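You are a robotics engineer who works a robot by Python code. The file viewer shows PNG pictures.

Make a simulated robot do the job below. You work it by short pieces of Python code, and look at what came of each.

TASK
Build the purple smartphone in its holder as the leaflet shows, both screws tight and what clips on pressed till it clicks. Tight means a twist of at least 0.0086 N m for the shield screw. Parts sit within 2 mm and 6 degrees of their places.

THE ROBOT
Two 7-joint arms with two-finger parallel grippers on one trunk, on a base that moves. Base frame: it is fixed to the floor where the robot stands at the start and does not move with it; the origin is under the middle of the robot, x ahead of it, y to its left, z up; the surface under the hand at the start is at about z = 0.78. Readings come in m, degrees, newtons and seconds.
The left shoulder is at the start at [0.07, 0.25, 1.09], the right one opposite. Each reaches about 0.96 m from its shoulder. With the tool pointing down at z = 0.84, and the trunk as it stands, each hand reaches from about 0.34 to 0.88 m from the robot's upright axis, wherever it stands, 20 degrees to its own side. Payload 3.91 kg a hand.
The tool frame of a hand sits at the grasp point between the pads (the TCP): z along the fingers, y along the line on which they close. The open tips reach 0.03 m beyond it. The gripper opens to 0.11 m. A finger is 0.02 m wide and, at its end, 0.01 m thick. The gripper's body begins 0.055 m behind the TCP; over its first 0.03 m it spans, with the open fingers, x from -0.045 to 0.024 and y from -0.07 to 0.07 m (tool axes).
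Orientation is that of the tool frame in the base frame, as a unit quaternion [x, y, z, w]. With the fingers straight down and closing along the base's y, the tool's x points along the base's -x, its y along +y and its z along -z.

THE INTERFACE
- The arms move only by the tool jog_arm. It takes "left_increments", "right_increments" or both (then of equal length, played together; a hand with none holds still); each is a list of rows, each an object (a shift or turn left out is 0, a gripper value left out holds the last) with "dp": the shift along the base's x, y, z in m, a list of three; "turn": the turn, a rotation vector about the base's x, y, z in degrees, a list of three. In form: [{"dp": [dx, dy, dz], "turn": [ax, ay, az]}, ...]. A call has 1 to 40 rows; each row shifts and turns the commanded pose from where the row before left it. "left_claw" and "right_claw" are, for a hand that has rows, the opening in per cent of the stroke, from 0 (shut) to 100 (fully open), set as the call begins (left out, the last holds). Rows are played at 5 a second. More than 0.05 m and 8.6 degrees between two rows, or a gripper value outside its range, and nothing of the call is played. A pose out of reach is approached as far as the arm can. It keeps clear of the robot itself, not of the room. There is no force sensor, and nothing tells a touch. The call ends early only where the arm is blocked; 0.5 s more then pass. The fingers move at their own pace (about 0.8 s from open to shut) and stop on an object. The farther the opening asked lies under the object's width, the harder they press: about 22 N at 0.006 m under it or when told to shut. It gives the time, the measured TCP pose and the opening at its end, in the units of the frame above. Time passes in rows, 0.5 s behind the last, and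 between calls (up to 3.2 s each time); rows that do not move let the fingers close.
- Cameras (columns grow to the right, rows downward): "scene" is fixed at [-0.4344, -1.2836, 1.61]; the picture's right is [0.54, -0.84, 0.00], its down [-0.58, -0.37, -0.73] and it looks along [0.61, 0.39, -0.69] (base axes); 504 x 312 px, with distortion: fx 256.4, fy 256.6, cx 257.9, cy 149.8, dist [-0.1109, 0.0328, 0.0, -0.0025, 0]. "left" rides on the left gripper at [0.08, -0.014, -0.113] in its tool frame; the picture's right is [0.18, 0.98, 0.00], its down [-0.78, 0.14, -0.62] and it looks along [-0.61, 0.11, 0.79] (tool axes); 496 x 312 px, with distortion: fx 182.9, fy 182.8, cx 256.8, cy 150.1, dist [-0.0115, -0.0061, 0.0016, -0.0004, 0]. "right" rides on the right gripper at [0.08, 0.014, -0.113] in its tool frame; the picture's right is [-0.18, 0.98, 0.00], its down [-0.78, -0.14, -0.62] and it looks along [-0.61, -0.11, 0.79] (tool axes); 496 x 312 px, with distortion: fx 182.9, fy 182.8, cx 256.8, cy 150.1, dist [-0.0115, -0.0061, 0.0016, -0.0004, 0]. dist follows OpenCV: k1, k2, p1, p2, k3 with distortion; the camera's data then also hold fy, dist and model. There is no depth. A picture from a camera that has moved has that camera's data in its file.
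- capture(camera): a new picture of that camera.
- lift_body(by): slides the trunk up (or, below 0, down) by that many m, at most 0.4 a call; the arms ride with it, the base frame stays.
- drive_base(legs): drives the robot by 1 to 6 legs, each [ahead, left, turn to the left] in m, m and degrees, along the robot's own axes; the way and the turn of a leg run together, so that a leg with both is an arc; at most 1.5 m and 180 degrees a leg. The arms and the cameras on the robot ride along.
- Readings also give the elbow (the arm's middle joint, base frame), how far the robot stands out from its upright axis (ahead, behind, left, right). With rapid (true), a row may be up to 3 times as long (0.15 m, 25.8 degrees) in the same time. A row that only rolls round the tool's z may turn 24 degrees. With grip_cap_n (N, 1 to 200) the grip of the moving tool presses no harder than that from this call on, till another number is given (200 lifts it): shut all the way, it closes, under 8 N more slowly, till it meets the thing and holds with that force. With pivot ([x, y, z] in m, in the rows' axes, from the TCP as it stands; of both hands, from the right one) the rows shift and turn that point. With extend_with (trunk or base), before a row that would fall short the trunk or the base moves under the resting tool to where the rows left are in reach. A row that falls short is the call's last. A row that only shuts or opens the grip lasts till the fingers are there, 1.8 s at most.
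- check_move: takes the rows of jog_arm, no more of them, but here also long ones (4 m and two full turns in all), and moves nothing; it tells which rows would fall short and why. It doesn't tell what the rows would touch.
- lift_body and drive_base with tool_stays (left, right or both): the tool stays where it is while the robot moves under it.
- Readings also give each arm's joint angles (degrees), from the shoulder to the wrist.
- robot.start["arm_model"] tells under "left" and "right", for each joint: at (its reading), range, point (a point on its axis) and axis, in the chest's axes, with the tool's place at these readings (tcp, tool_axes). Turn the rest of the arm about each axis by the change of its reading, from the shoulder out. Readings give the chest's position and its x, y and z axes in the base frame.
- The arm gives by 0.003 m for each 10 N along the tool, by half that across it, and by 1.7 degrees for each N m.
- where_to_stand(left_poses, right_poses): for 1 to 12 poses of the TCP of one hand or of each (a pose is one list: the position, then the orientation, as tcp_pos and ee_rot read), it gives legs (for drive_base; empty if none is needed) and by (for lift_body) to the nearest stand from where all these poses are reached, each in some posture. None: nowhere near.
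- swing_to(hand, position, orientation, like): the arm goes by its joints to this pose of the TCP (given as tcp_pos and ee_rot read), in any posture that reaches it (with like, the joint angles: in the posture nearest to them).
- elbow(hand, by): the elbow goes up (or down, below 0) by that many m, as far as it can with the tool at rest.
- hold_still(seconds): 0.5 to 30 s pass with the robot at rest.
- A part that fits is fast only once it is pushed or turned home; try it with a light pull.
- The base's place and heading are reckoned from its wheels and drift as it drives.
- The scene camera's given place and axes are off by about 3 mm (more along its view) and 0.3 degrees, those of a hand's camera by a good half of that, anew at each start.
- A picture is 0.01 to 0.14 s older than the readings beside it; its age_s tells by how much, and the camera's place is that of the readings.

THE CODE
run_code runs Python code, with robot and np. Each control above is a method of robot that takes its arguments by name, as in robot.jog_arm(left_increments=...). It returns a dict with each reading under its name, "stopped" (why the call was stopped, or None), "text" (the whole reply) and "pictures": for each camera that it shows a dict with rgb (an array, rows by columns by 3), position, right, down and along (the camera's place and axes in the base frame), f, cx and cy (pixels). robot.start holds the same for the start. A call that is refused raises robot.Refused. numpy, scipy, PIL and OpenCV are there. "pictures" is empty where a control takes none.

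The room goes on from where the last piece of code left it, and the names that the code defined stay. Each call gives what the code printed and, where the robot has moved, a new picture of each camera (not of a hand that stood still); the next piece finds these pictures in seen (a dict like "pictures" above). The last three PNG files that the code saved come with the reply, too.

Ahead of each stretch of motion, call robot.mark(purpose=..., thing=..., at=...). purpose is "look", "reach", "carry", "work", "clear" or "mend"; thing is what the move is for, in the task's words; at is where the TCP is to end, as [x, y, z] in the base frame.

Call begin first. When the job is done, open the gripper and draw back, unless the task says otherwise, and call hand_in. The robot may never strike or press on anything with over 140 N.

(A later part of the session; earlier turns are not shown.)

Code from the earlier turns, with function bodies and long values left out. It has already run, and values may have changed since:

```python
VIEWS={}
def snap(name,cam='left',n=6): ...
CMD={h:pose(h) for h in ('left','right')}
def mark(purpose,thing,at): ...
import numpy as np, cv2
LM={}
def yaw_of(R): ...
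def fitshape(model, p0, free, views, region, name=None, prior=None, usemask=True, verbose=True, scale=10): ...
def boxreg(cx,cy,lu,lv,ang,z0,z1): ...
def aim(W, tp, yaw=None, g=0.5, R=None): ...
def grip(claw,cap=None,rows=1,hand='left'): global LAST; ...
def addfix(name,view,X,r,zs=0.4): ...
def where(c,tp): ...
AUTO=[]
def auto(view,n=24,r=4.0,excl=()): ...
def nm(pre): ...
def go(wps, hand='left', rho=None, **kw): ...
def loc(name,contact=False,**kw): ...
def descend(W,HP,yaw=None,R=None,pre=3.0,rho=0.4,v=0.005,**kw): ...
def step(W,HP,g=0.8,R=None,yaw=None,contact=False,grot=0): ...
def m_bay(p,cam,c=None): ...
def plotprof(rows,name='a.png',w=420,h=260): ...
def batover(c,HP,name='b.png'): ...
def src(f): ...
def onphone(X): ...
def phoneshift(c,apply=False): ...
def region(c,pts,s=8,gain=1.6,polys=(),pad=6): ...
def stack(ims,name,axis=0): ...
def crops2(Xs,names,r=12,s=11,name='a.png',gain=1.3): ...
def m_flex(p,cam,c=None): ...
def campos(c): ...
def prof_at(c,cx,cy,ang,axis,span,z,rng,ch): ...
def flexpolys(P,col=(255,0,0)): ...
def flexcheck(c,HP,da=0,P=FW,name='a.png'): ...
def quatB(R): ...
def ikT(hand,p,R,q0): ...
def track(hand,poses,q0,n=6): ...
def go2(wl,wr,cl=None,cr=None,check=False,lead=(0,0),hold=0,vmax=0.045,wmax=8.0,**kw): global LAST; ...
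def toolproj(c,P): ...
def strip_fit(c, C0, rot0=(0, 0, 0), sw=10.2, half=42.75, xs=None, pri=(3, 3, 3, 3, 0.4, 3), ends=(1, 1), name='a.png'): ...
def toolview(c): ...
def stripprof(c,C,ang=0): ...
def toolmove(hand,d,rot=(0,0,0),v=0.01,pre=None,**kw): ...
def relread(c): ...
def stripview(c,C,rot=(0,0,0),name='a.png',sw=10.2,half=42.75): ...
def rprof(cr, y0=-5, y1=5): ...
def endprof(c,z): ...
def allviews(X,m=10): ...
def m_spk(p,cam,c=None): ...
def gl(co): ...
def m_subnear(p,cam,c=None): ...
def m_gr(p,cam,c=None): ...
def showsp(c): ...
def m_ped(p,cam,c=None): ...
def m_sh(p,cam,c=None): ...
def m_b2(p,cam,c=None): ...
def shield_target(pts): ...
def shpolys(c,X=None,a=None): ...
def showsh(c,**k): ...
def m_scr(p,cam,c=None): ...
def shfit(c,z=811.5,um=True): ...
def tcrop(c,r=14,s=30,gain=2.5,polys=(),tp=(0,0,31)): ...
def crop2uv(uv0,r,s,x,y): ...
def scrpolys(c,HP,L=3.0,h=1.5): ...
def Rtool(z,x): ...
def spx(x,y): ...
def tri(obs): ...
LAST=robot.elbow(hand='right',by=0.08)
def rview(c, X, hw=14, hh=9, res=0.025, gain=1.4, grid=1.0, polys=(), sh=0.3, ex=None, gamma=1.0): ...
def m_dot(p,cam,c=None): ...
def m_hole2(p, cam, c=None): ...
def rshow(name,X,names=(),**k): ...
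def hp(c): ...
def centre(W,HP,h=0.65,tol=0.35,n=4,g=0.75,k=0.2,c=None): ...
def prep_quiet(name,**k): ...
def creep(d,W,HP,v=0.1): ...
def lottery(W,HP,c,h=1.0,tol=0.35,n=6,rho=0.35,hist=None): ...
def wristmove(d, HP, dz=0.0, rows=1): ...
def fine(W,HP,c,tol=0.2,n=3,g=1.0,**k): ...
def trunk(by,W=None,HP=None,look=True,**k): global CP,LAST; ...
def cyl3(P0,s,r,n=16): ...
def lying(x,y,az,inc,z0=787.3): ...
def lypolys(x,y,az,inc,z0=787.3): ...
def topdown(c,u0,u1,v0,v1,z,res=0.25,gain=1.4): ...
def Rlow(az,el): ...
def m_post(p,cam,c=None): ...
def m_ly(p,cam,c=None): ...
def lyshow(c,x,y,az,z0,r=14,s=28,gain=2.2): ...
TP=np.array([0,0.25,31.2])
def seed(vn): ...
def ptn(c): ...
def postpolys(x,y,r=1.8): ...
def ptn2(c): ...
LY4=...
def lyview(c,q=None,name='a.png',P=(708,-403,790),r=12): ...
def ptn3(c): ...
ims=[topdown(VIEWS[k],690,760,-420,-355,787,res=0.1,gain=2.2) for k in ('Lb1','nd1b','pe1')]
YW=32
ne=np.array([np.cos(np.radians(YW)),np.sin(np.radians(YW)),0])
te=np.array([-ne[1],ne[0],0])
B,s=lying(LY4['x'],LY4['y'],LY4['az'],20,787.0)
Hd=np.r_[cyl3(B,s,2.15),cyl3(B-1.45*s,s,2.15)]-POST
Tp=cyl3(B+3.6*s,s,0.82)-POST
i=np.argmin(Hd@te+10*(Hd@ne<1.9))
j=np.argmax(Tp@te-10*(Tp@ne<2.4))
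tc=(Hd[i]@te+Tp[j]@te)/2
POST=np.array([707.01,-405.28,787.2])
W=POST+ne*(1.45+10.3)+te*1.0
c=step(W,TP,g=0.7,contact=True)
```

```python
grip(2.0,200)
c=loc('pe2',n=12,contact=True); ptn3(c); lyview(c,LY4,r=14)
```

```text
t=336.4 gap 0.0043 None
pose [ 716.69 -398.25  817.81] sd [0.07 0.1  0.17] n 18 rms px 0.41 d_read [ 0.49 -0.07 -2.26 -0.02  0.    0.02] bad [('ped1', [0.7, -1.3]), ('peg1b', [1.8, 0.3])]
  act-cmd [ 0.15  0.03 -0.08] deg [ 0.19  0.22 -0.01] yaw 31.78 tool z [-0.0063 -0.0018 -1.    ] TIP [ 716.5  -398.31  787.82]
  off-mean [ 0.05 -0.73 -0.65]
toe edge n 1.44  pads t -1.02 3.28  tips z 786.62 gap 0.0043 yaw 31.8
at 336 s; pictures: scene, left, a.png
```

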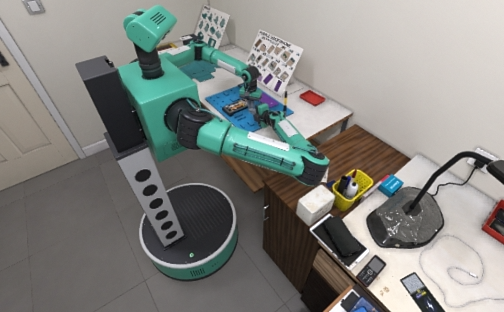

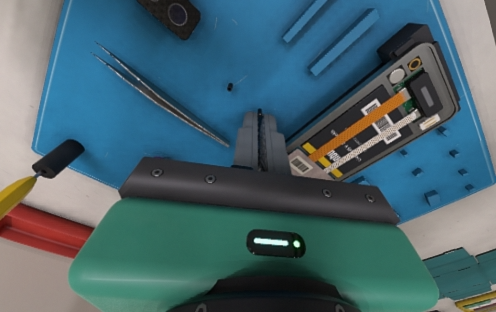

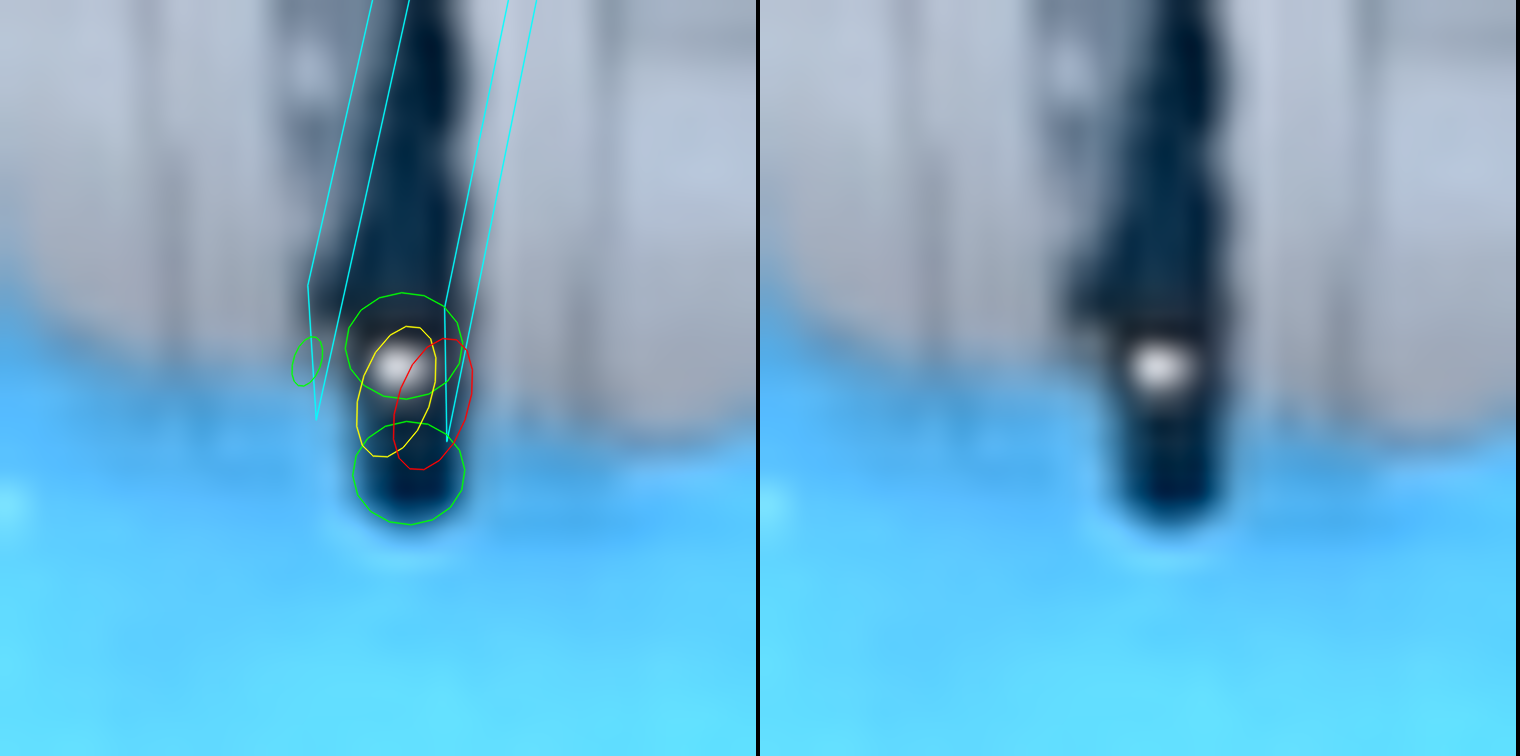

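```python
p0,R0=CMD['left']
dv=np.array([np.cos(np.radians(20)),np.sin(np.radians(20)),0])
mark('mend','dropped screw: draw it out of the post',p0+dv*4e-3)
go([(p0+dv*4e-3+[0,0,0.3e-3],None,0.002)],quiet=True)
c=loc('pe3',n=12,contact=True); ptn3(c); lyview(c,LY4,r=14)
cr=rshow('R39',[708,-404,790],names=['R37'])
```

```text
pose [ 720.77 -397.42  818.17] sd [0.07 0.1  0.17] n 17 rms px 0.21 d_read [ 0.27 -0.67 -0.99 -0.09 -0.02 -0.1 ] bad []
  act-cmd [ 0.32 -0.53  0.06] deg [ 0.11 -0.6  -0.02] yaw 31.76 tool z [ 0.0042  0.0002 -1.    ] TIP [ 720.89 -397.41  788.17]
  off-mean [ 0.36 -1.26 -0.59]
toe edge n 5.65  pads t -1.09 0.21  tips z 786.97 gap 0.0013 yaw 31.8
at 338 s; pictures: scene, left, a.png, b.png
```

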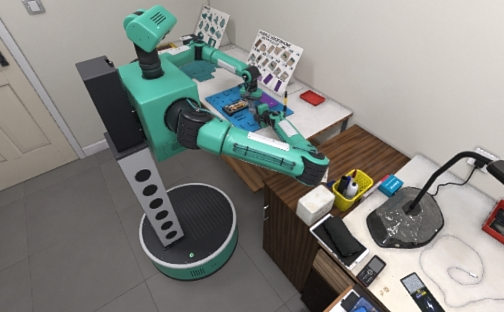

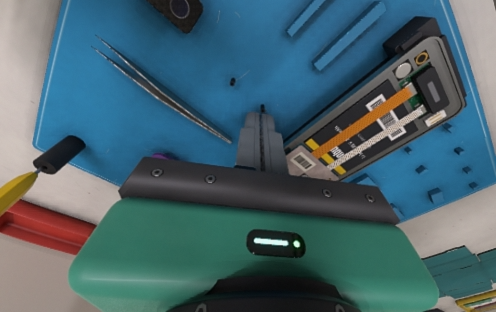

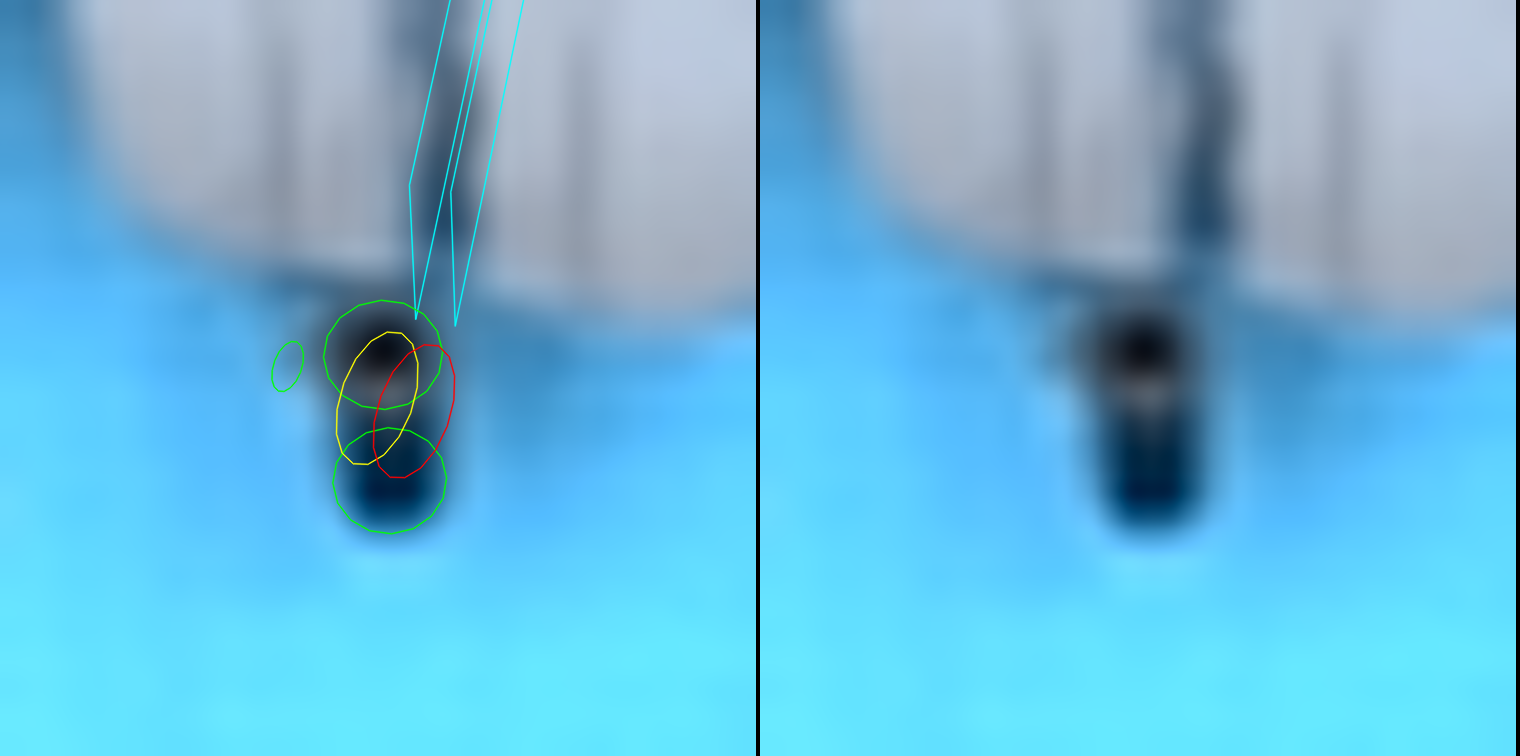

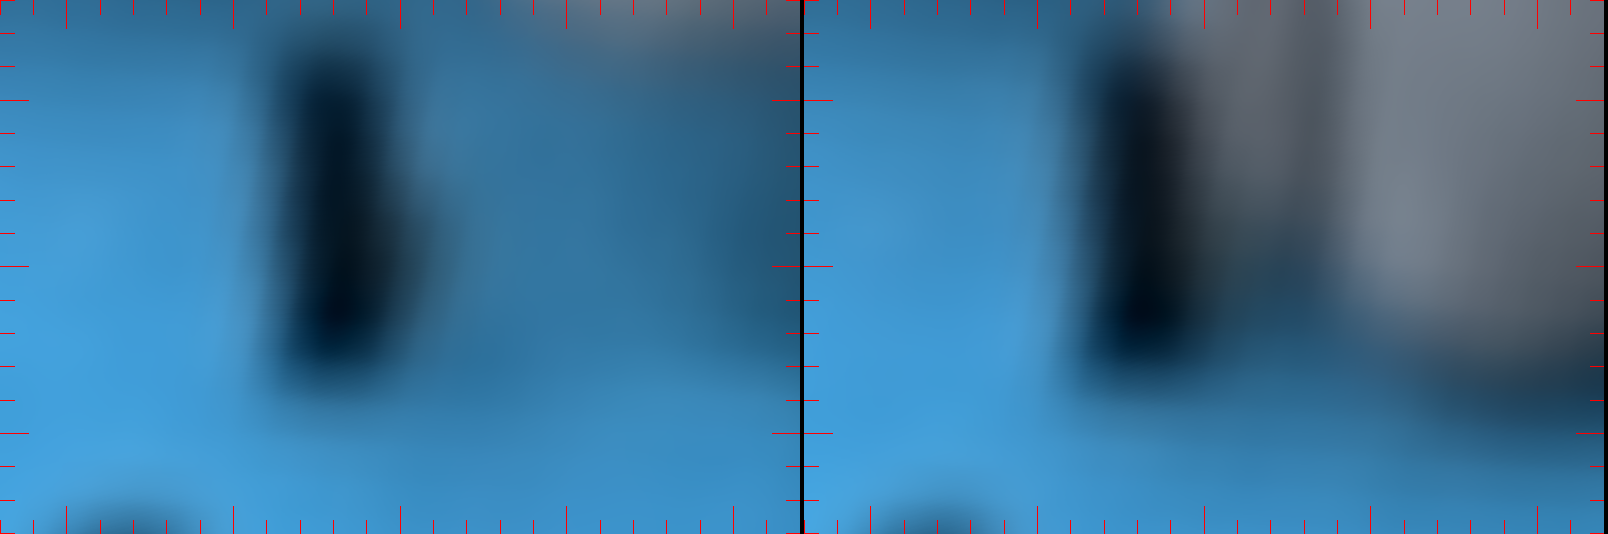

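```python
YW=92
ne=np.array([np.cos(np.radians(YW)),np.sin(np.radians(YW)),0]); te=np.array([ne[1],-ne[0],0])
p0,R0=CMD['left']
G0=36.0
W=POST+ne*(2.8+10.3)+te*(-2.8+G0/2); W[2]=799.5
p1,R1=aim(W,TP,yaw=YW)
pa=p0+[0.001,0,0.026]
pm=np.r_[p1[:2],p0[2]+0.028]
mark('mend','dropped screw: lever it out of the post',p1)
go([(pa,None,0.012)],quiet=True)
go([(pm,R1,0.02),(p1,R1,0.008)],claw=(G0+0.6)/1.1,hold=0)
c=loc('lv1',n=16)
def ptn4(c):
    e=where(c,TP)-POST; g=c['gap']*500; print('toe edge n %.2f  near pad t %.2f  far finger out u %.1f  tips z %.2f'%(e@ne-10.3,e@te-g,POST[0]+e@te+g+10.6,e[2]+787.2),'gap',c['gap'],'yaw %.1f'%yaw_of(c['R']),'tz',c['R'][:,2].round(4))
ptn4(c); lyview(c,LY4,r=14)
q=fitshape(m_post,dict(x=706.9,y=-405,r=1.8,z=795.9),['x','y'],['lv1'],boxreg(706.5,-405.6,5,5,0,787,794))
stack([topdown(c,690,770,-425,-365,797,res=0.1,gain=1.8)],'b.png')
```

```text
t=341.1 p [ 0.7214 -0.3903  0.8338] err mm [-0.6  1.3  3.1] deg [-0.25  0.03 -0.14] gap 0.037 q [83.3, 28.8, -91.7, 105.0, -97.0, 86.5, -11.8]
pose [ 721.36 -391.25  832.67] sd [0.21 0.12 0.16] n 11 rms px 0.45 d_read [ 0.55 -0.66 -1.06 -0.04 -0.12 -0.01] bad [('Afped1', [-0.8, 0.3]), ('Afped2', [-0.9, -0.5]), ('Adeco4', [1.0, 0.8])]
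  act-cmd [-0.63  0.4   1.97] deg [-0.3  -0.06 -0.14] yaw 91.86 tool z [ 0.0011 -0.0052 -1.    ] TIP [ 721.39 -391.4   802.67]
  off-mean [-0.27 -0.86  1.38]
toe edge n 3.06  near pad t -3.89  far finger out u 750.7  tips z 801.47 gap 0.037 yaw 91.9 tz [ 0.0011 -0.0052 -1.    ]
x=707.08(0.05) y=-405.08(0.06) rms 2.9
at 341 s; pictures: scene, left, a.png, b.png
```

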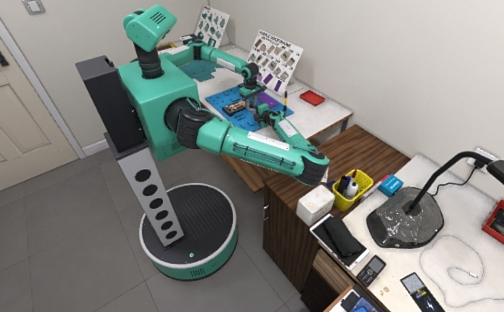

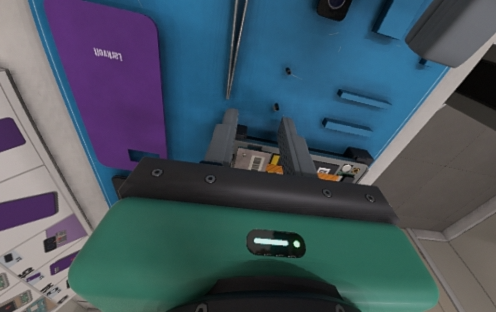

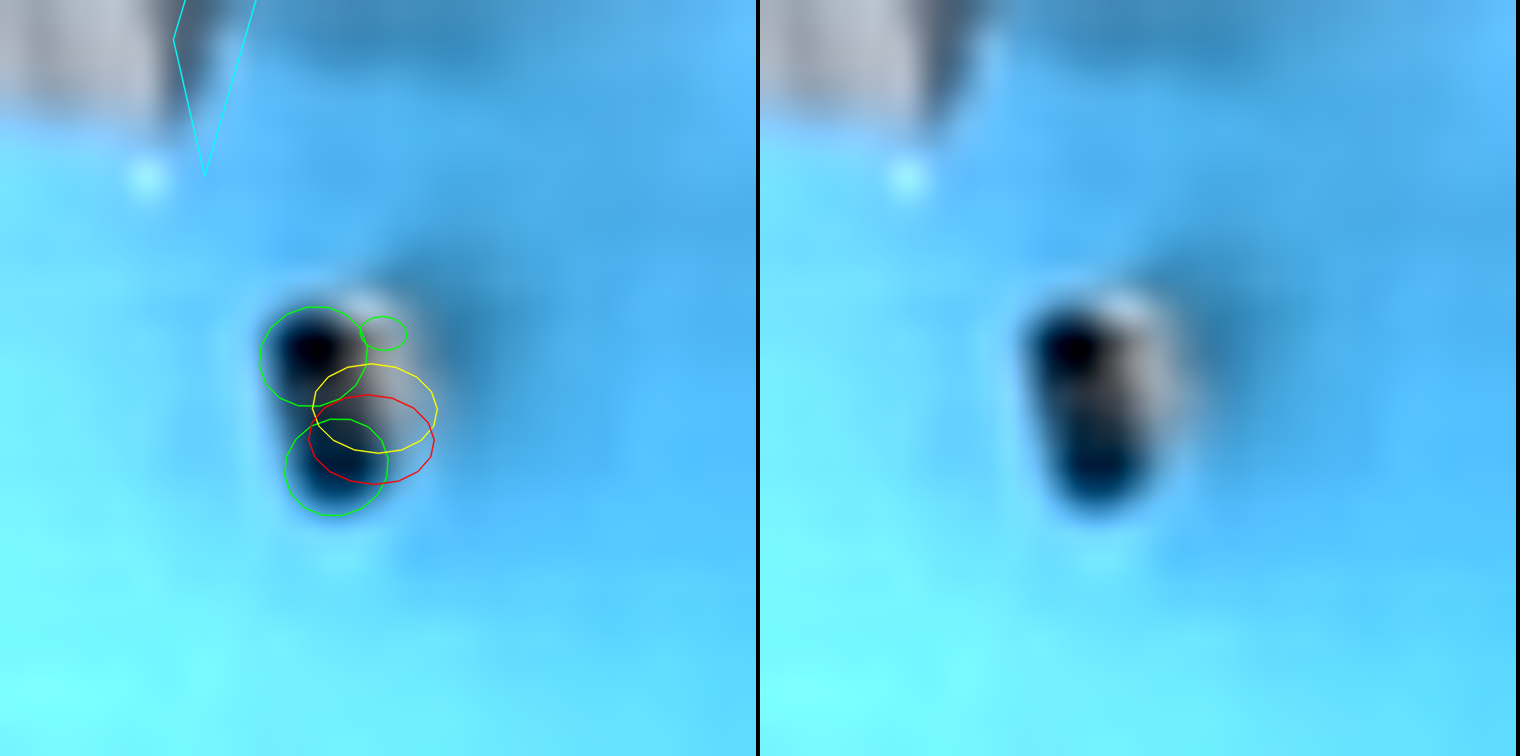

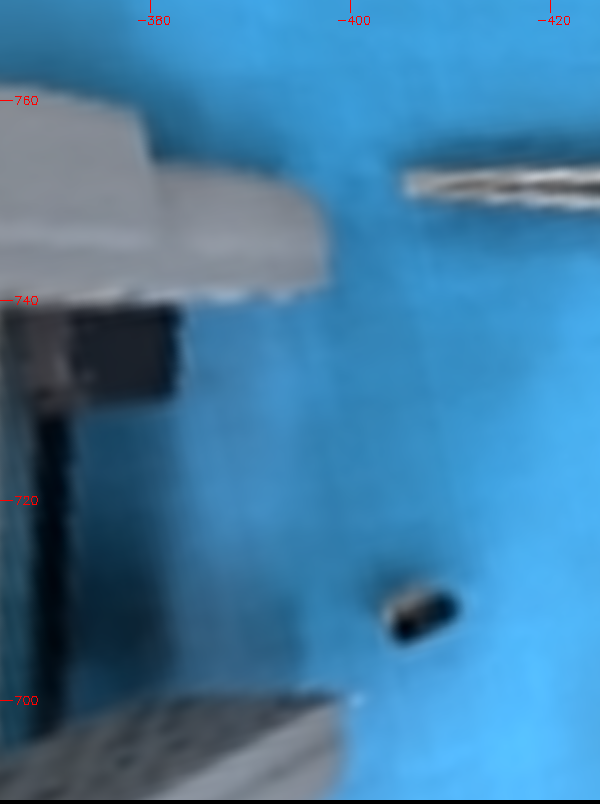

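```python
best=[]
for x,y,az in [(708.2,-403.8,100),(708.4,-402.8,105),(708.6,-402.3,115),(708.6,-403.2,120)]:
    q=fitshape(m_ly,dict(LY4,x=x,y=y,az=az,px=707.0,py=-405.0),['x','y','az','px','py'],['lv1'],boxreg(707.8,-403,9,12,0,787,796),name='a.png',scale=24); best.append(q)
for x,y,az in [(708.2,-403.8,100),(708.4,-402.8,105),(708.6,-402.3,115)]:
    q=fitshape(m_ly,dict(LY4,x=x,y=y,az=az,px=707.0,py=-405.0),['x','y','az','px','py'],['lv1','pe1','nd1b','nd2','Lb1' if 'p' in VIEWS['Lb1'] else 'bk1'],boxreg(707.8,-403,8,11,0,787,796),name='b.png',scale=14); best.append(q)
```

```text
x=708.71(0.24) y=-402.80(0.29) az=101.71(6.40) px=707.07(0.05) py=-405.12(0.05) rms 2.8
x=709.54(0.13) y=-401.77(0.19) az=106.92(2.13) px=707.11(0.04) py=-405.11(0.05) rms 2.5
x=709.76(0.16) y=-401.80(0.17) az=114.46(2.73) px=707.15(0.04) py=-405.13(0.05) rms 2.5
x=709.92(0.18) y=-401.84(0.18) az=123.83(3.42) px=707.15(0.04) py=-405.12(0.05) rms 2.5
x=708.77(0.08) y=-403.50(0.08) az=100.13(0.43) px=707.16(0.02) py=-405.18(0.02) rms 2.5
x=708.58(0.09) y=-402.86(0.10) az=104.28(1.01) px=707.13(0.02) py=-405.16(0.02) rms 2.5
x=708.71(0.10) y=-402.35(0.10) az=115.07(1.39) px=707.13(0.02) py=-405.15(0.02) rms 2.5
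at 341 s; pictures: a.png, b.png
```

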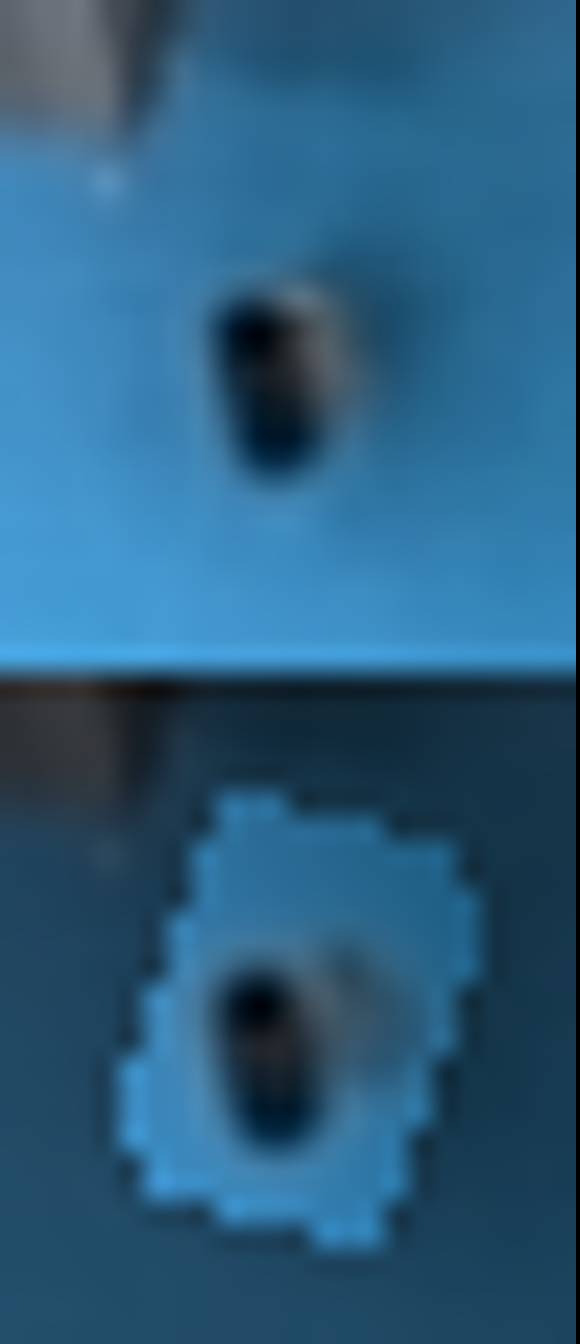

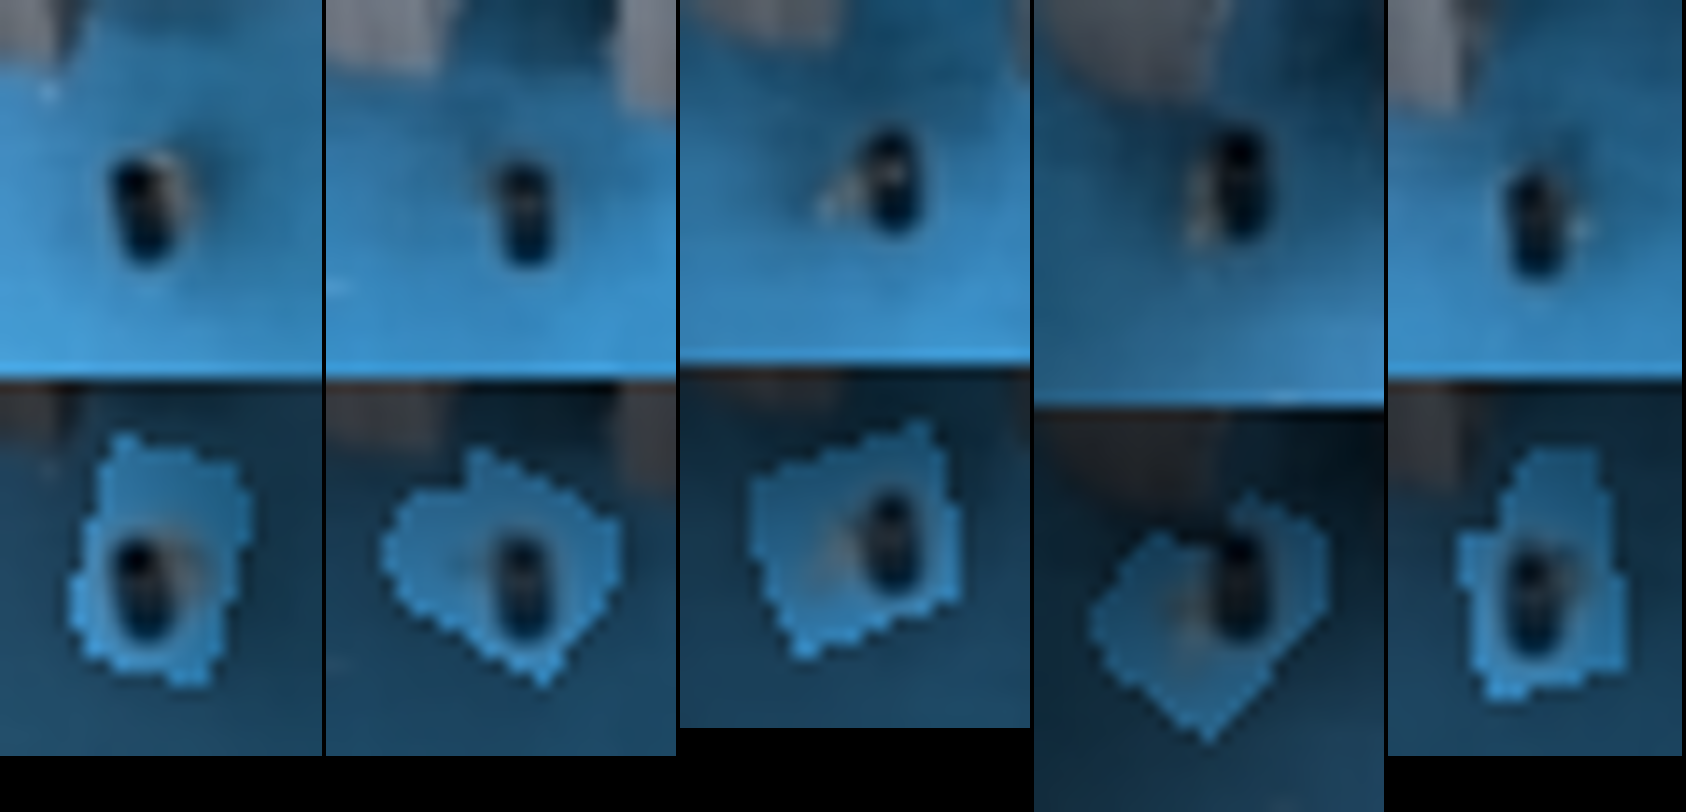

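```python
auto('lv1',excl=('batt','flex','spk','shped','shield'))
addfix('Apost2','lv1',[706.3,-437.1,792],3.5,zs=1.0); LM['Apost2']['sig']=0.1; AUTO.append('Apost2'); VIEWS['lv1']['obs'].pop('Apost2',None)
POST=np.array([707.08,-405.08,787.2])
W=POST+ne*(2.6+10.3)+te*(-3.2+18.5); W[2]=789.3
c=descend(W,TP,yaw=YW,rho=0.4,pre=6); ptn4(c); lyview(c,LY4,r=14)
q=fitshape(m_post,dict(x=706.9,y=-405,r=1.8,z=795.9),['x','y'],[list(VIEWS)[-1]],boxreg(706.5,-405.8,5,4,0,787,793))
```

```text
auto {'phone': 3, 'cover': 3, 'fped': 5, 'deco': 2}
pose [ 721.8  -391.15  820.38] sd [0.11 0.07 0.12] n 13 rms px 0.20 d_read [ 0.86 -0.49 -0.23  0.    0.01  0.03] bad []
  act-cmd [-0.36  0.42 -0.12] deg [-0.1   0.25  0.43] yaw 92.36 tool z [-0.0038 -0.0044 -1.    ] TIP [ 721.68 -391.28  790.38]
  off-mean [-0.42  0.1   0.43]
   -> point [ 721.43 -391.3   789.18] err [-0.49  0.36 -0.12] in tool [-0.38  0.48  0.12] gap 0.037
toe edge n 2.98  near pad t -3.68  far finger out u 751.0  tips z 789.18 gap 0.037 yaw 92.4 tz [-0.0038 -0.0044 -1.    ]
x=707.20(0.05) y=-404.96(0.07) rms 2.8
at 342 s; pictures: scene, left, a.png
```

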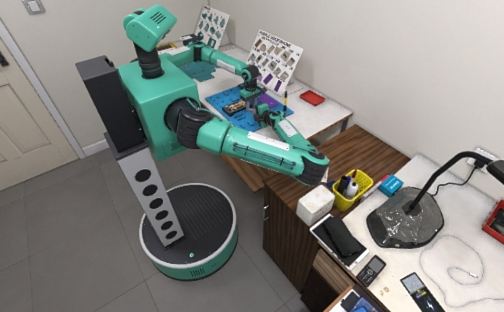

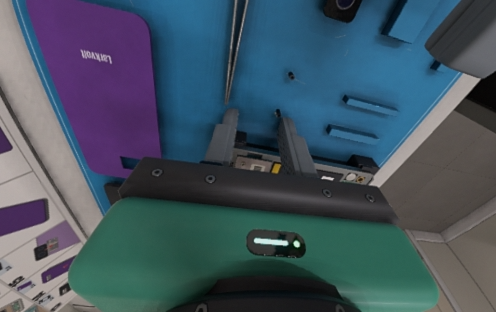

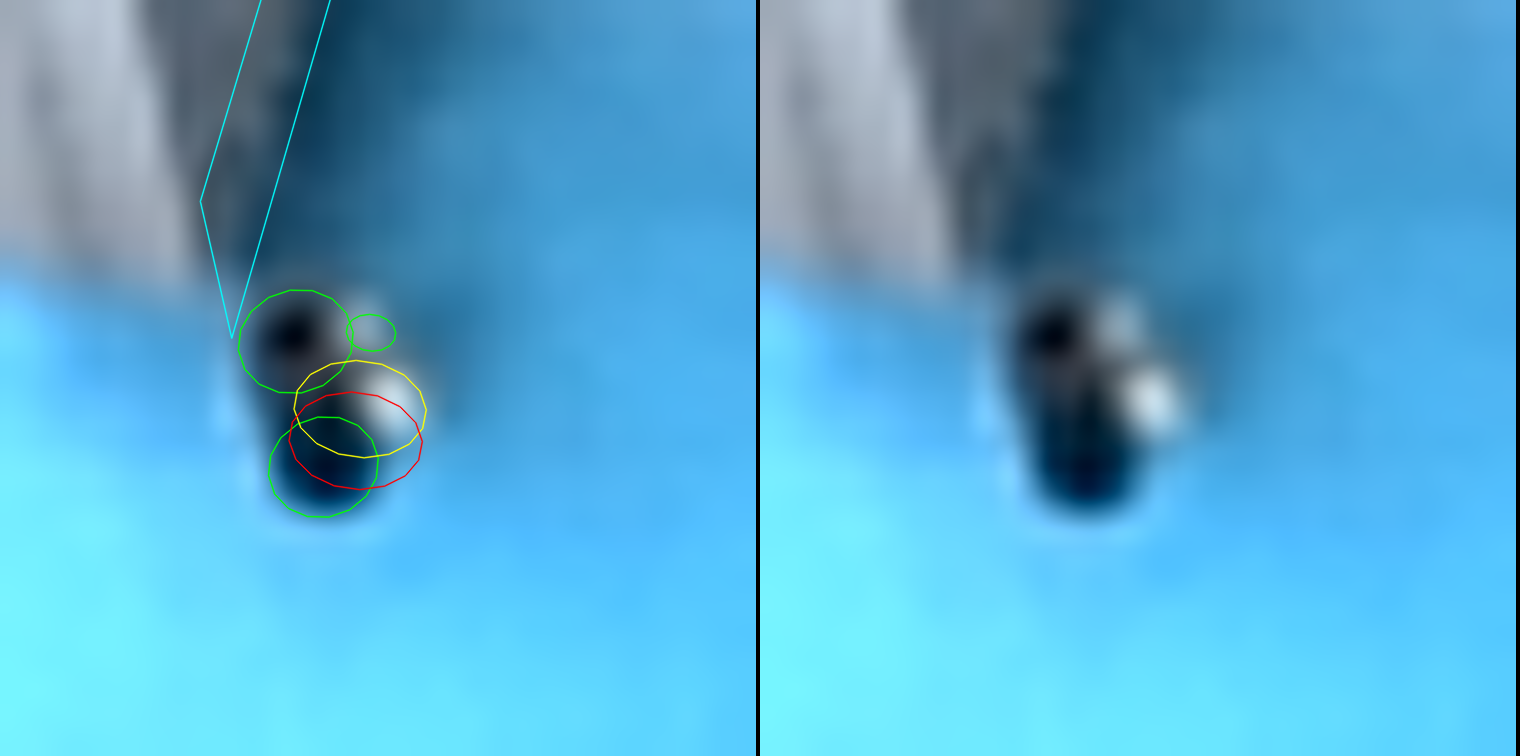

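```python
POST=np.array([707.2,-404.96,787.2])
W=POST+ne*(2.0+10.3)+te*(-2.6+18.5); W[2]=786.2
c=step(W,TP,g=0.8,contact=True); ptn4(c)
cr=rshow('R40',[708,-404,790],hw=16,hh=10)
```

```text
pose [ 722.72 -392.74  817.81] sd [0.1  0.07 0.11] n 14 rms px 0.28 d_read [-0.29 -1.02 -0.76 -0.01 -0.05  0.05] bad [('ped1', [0.1, -0.7]), ('Afped5', [1.0, 0.3])]
  act-cmd [-0.06 -0.94  0.41] deg [ 0.03 -0.16 -0.  ] yaw 92.36 tool z [-0.0009 -0.0039 -1.    ] TIP [ 722.69 -392.86  787.81]
  off-mean [-0.48 -0.9   0.84]
   -> point [ 722.44 -392.87  786.61] err [-0.22 -0.76  0.41] gap 0.037
toe edge n 1.25  near pad t -2.85  far finger out u 752.0  tips z 786.61 gap 0.037 yaw 92.4 tz [-0.0009 -0.0039 -1.    ]
at 343 s; pictures: scene, b.png
```

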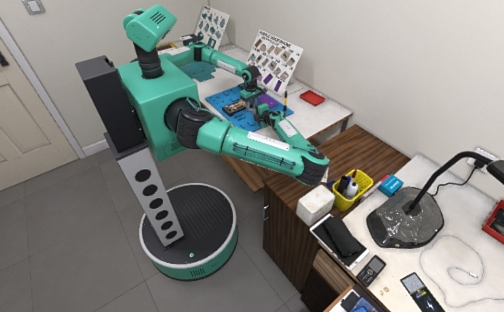

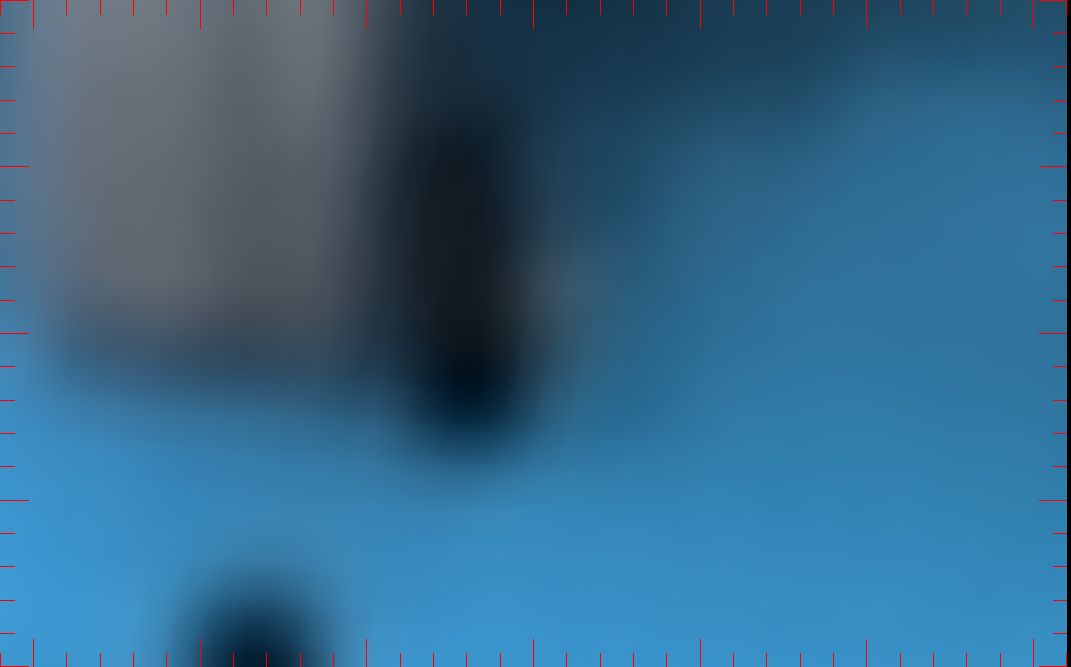

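```python
wristmove(ne[:2]*0.85+te[:2]*0.3,TP,dz=-0.2)
c=prep_quiet(nm('s'),contact=True); ptn4(c); print(c['off'])
```

```text
toe edge n 2.40  near pad t -2.08  far finger out u 753.0  tips z 786.75 gap 0.0373 yaw 92.4 tz [ 0.0028  0.0035 -1.    ]
[ 0.04783759 -0.68826332  1.18194912]
at 344 s; pictures: scene
```

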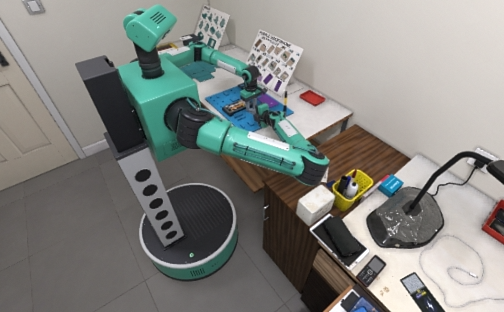

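```python
mark('mend','dropped screw: lever it out of the post',CMD['left'][0])
grip(18.5,200,rows=2)
c=prep_quiet('lv2',contact=True); ptn4(c); print(c['off']); lyview(c,LY4,r=16,P=(710,-402,790))
cr=rshow('R41',[710,-404,790],hw=16,hh=10)
```

```text
t=344.4 gap 0.0211 None
toe edge n 2.17  near pad t 0.50  far finger out u 739.4  tips z 786.90 gap 0.0211 yaw 92.0 tz [-0.0044  0.0046 -1.    ]
[-5.23893507 -1.14793891  1.33410521]
at 344 s; pictures: scene, left, a.png, b.png
```

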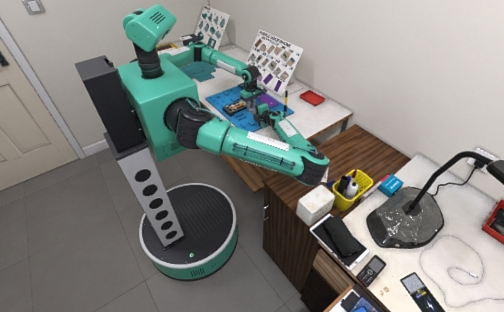

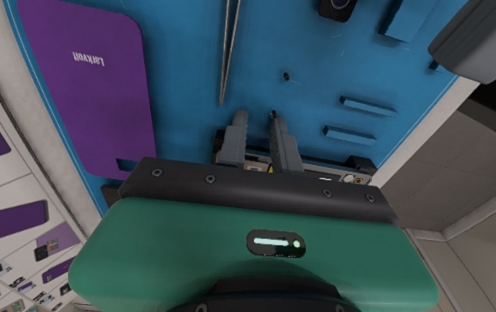

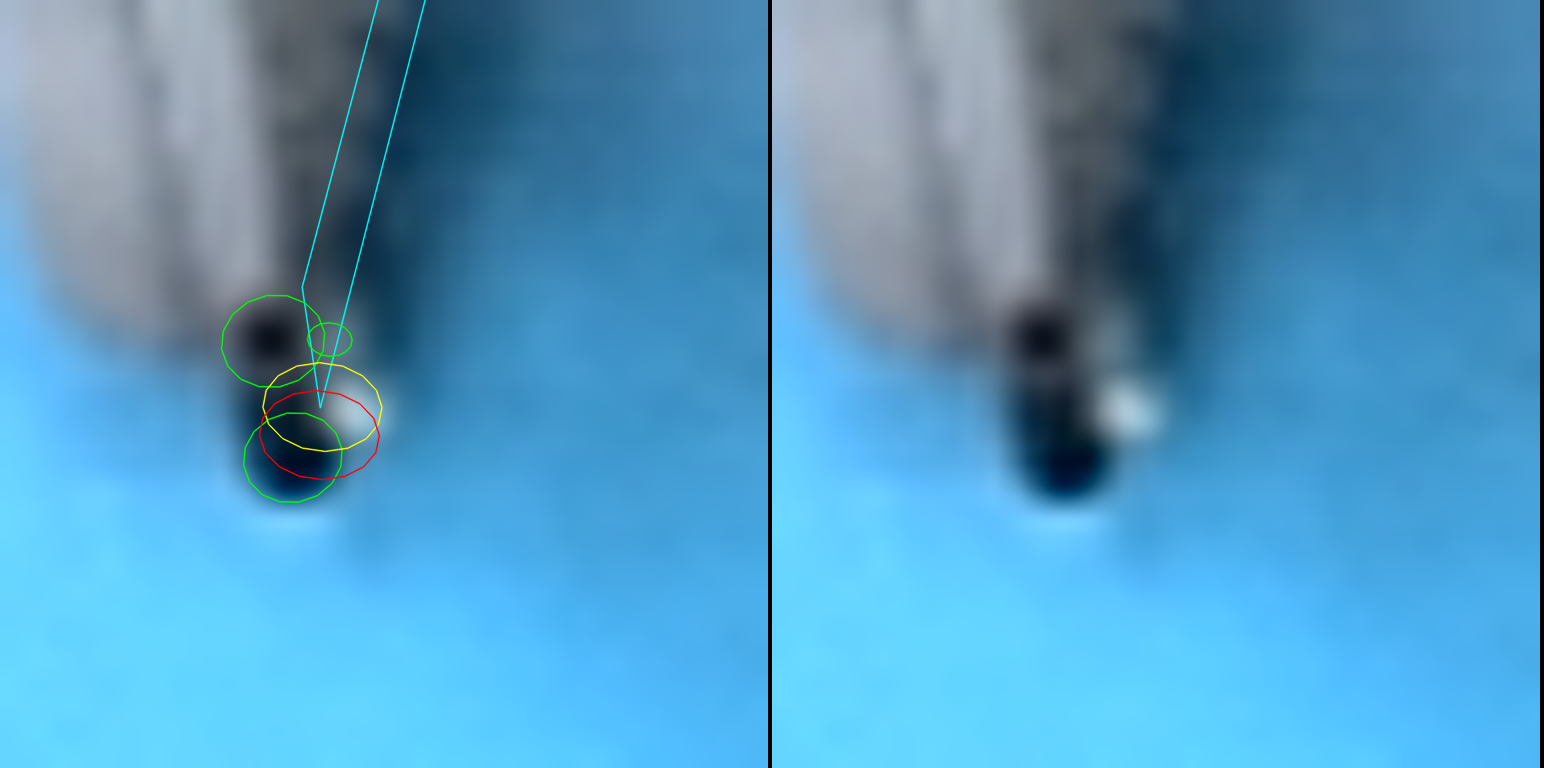

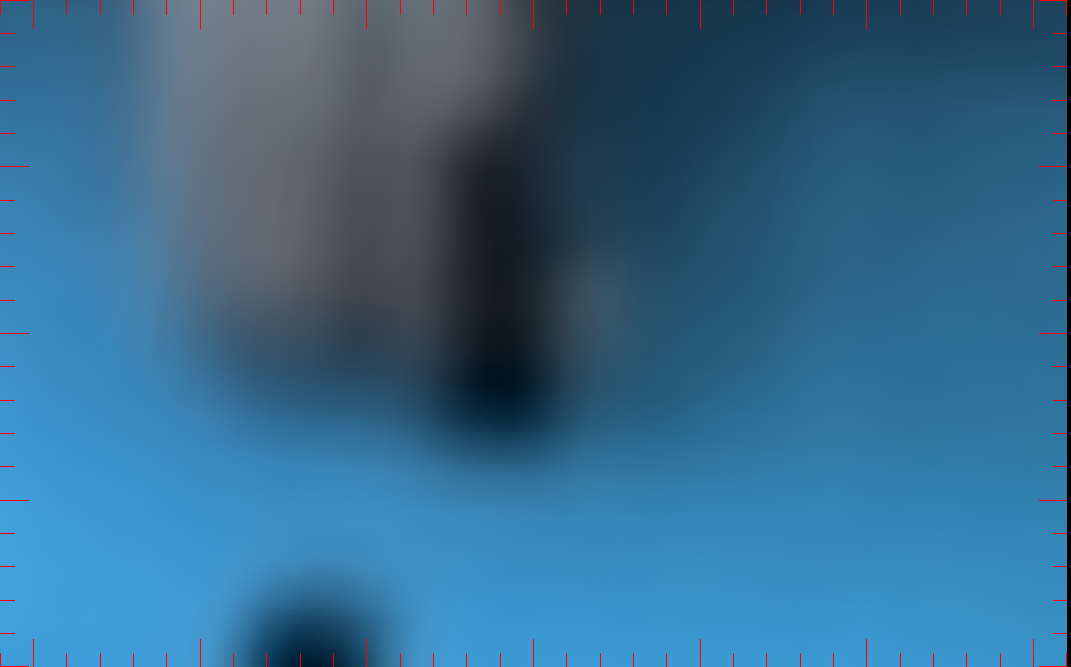

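```python
grip(9.0,200,rows=3)
c=prep_quiet('lv3',contact=True); ptn4(c); print(c['off']); lyview(c,LY4,r=16,P=(710,-402,790))
cr=rshow('R42',[710,-404,790],hw=16,hh=10)
```

```text
t=345.4 gap 0.0112 None
toe edge n 3.41  near pad t 9.20  far finger out u 738.2  tips z 787.99 gap 0.0112 yaw 92.1 tz [-0.0017 -0.0001 -1.    ]
[-1.62004599  0.36688046  2.42054664]
at 345 s; pictures: scene, left, a.png, b.png
```

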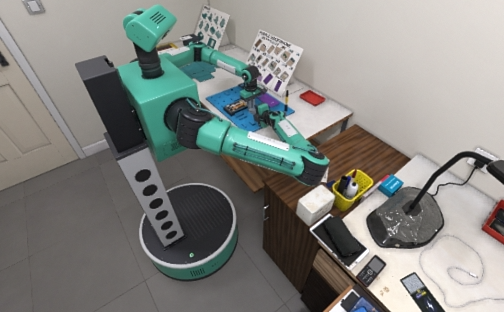

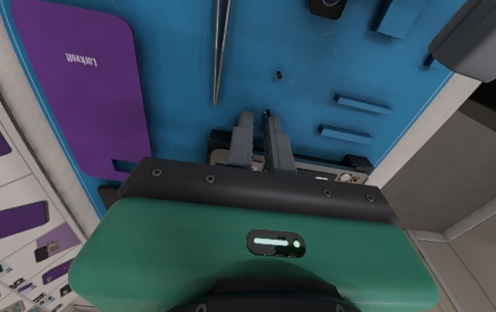

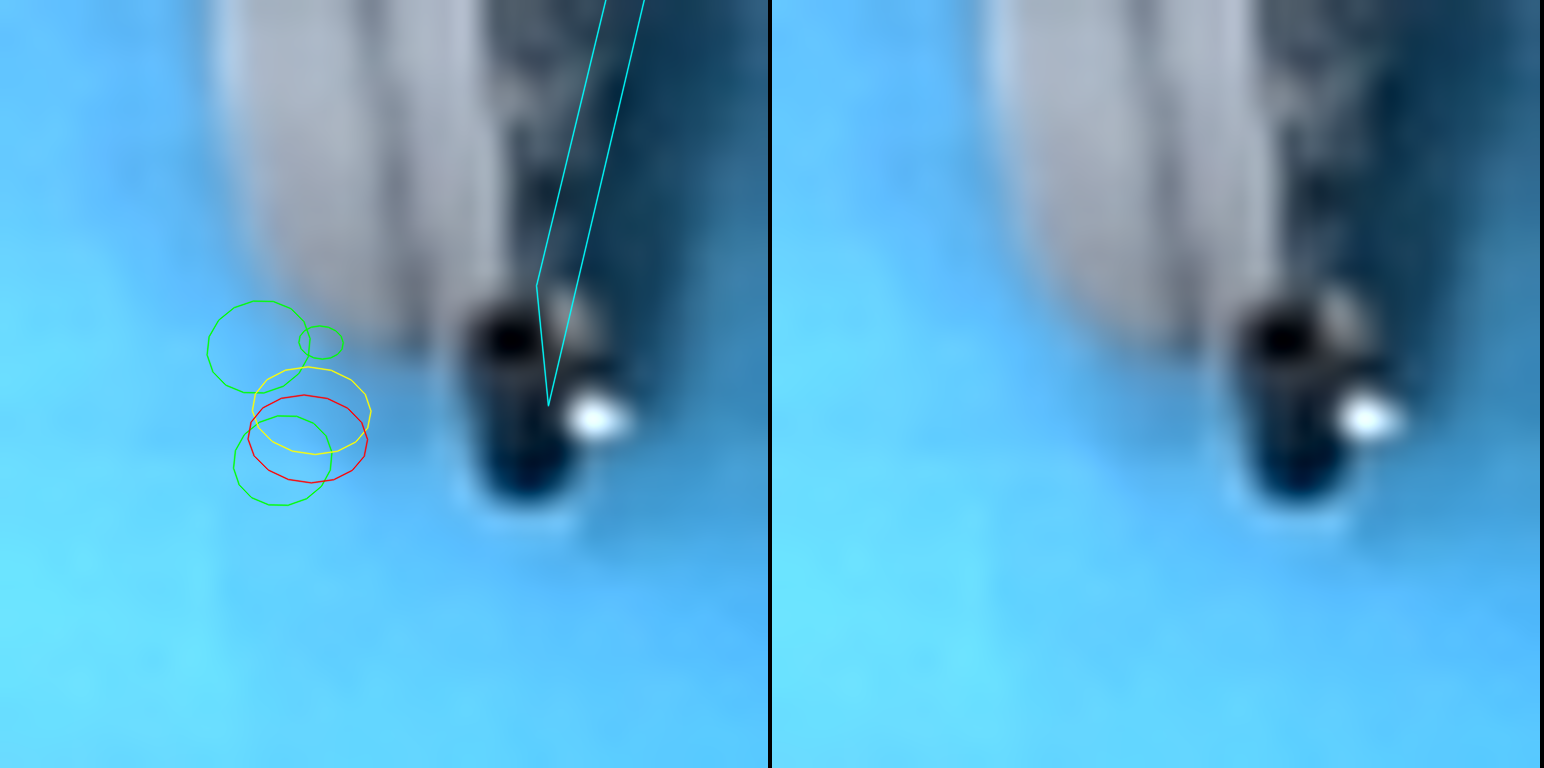

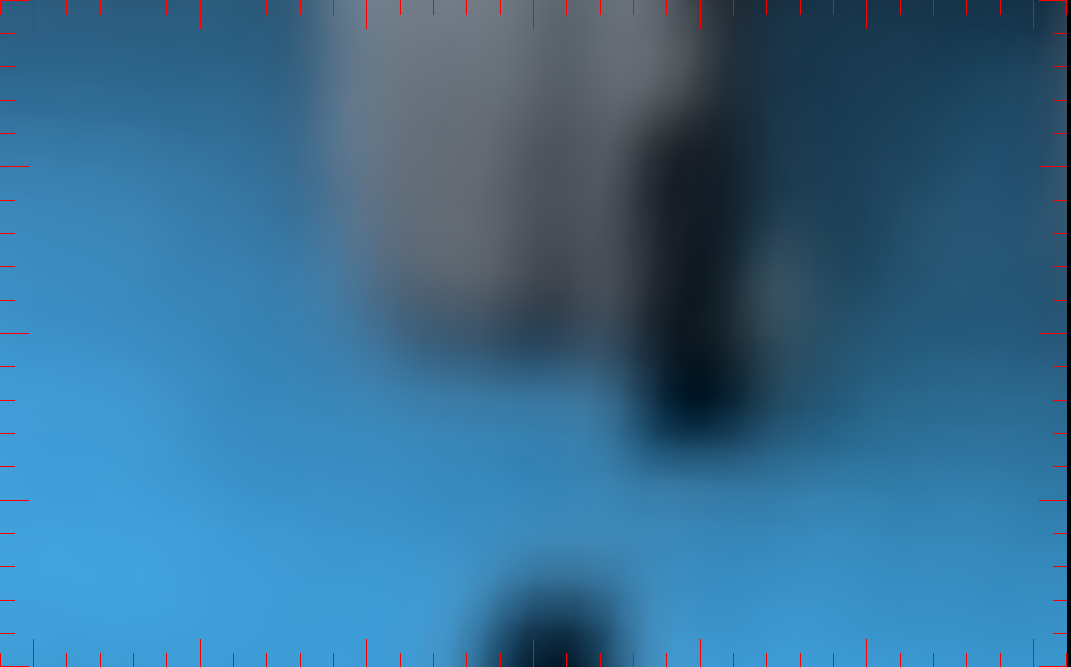

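```python
print(LAST['text'][:1200])
cs2=snap('S11','scene',n=24)
a=VIEWS['S10']['f32']; b=cs2['f32']
def cropz(f,s=8): return cv2.resize(np.clip(f[60:150,200:330]*1.3,0,255).astype(np.uint8),None,fx=s,fy=s,interpolation=cv2.INTER_CUBIC)
d=np.clip(128+(b-a)*2,0,255)
stack([cropz(b,7),cropz(d/1.3,7)],'a.png',axis=1)
stack([cv2.resize(d.astype(np.uint8),None,fx=3,fy=3)],'b.png')
```

```text
clock: 345.4
left_tcp_pos: [0.5444, -0.615, 0.818]
left_ee_rot: [-0.588, 0.809, 0.0, 0.0]
left_finger_gap: 0.0112
left_joint angles: [82.1, 28.4, -92.5, 104.3, -98.3, 85.6, -11.7]
left_elbow: [0.5605, -0.2406, 1.0395]
right_tcp_pos: [0.4464, -0.6949, 0.8636]
right_ee_rot: [0.782, -0.14, 0.106, -0.598]
right_finger_gap: 0.0
right_joint angles: [69.1, 51.6, -93.3, 117.0, -33.8, 21.5, 7.8]
right_elbow: [0.1249, -1.121, 0.9966]
left joints allow a turn about the tool's z of: [160.0, -190.0]
trunk travel left (down, up): [-0.524, 0.416]
robot x, y, heading: [0.0161, -0.4977, -19.6]
stands out: [0.594, 0.29, 0.488, 0.622]
chest position: [0.0188, -0.4982, 1.0911]
chest axes: [[0.9407, -0.3392, -0.0033], [0.3392, 0.9407, 0.0006], [0.0029, -0.0017, 1.0]]
at 345 s; pictures: a.png, b.png
```

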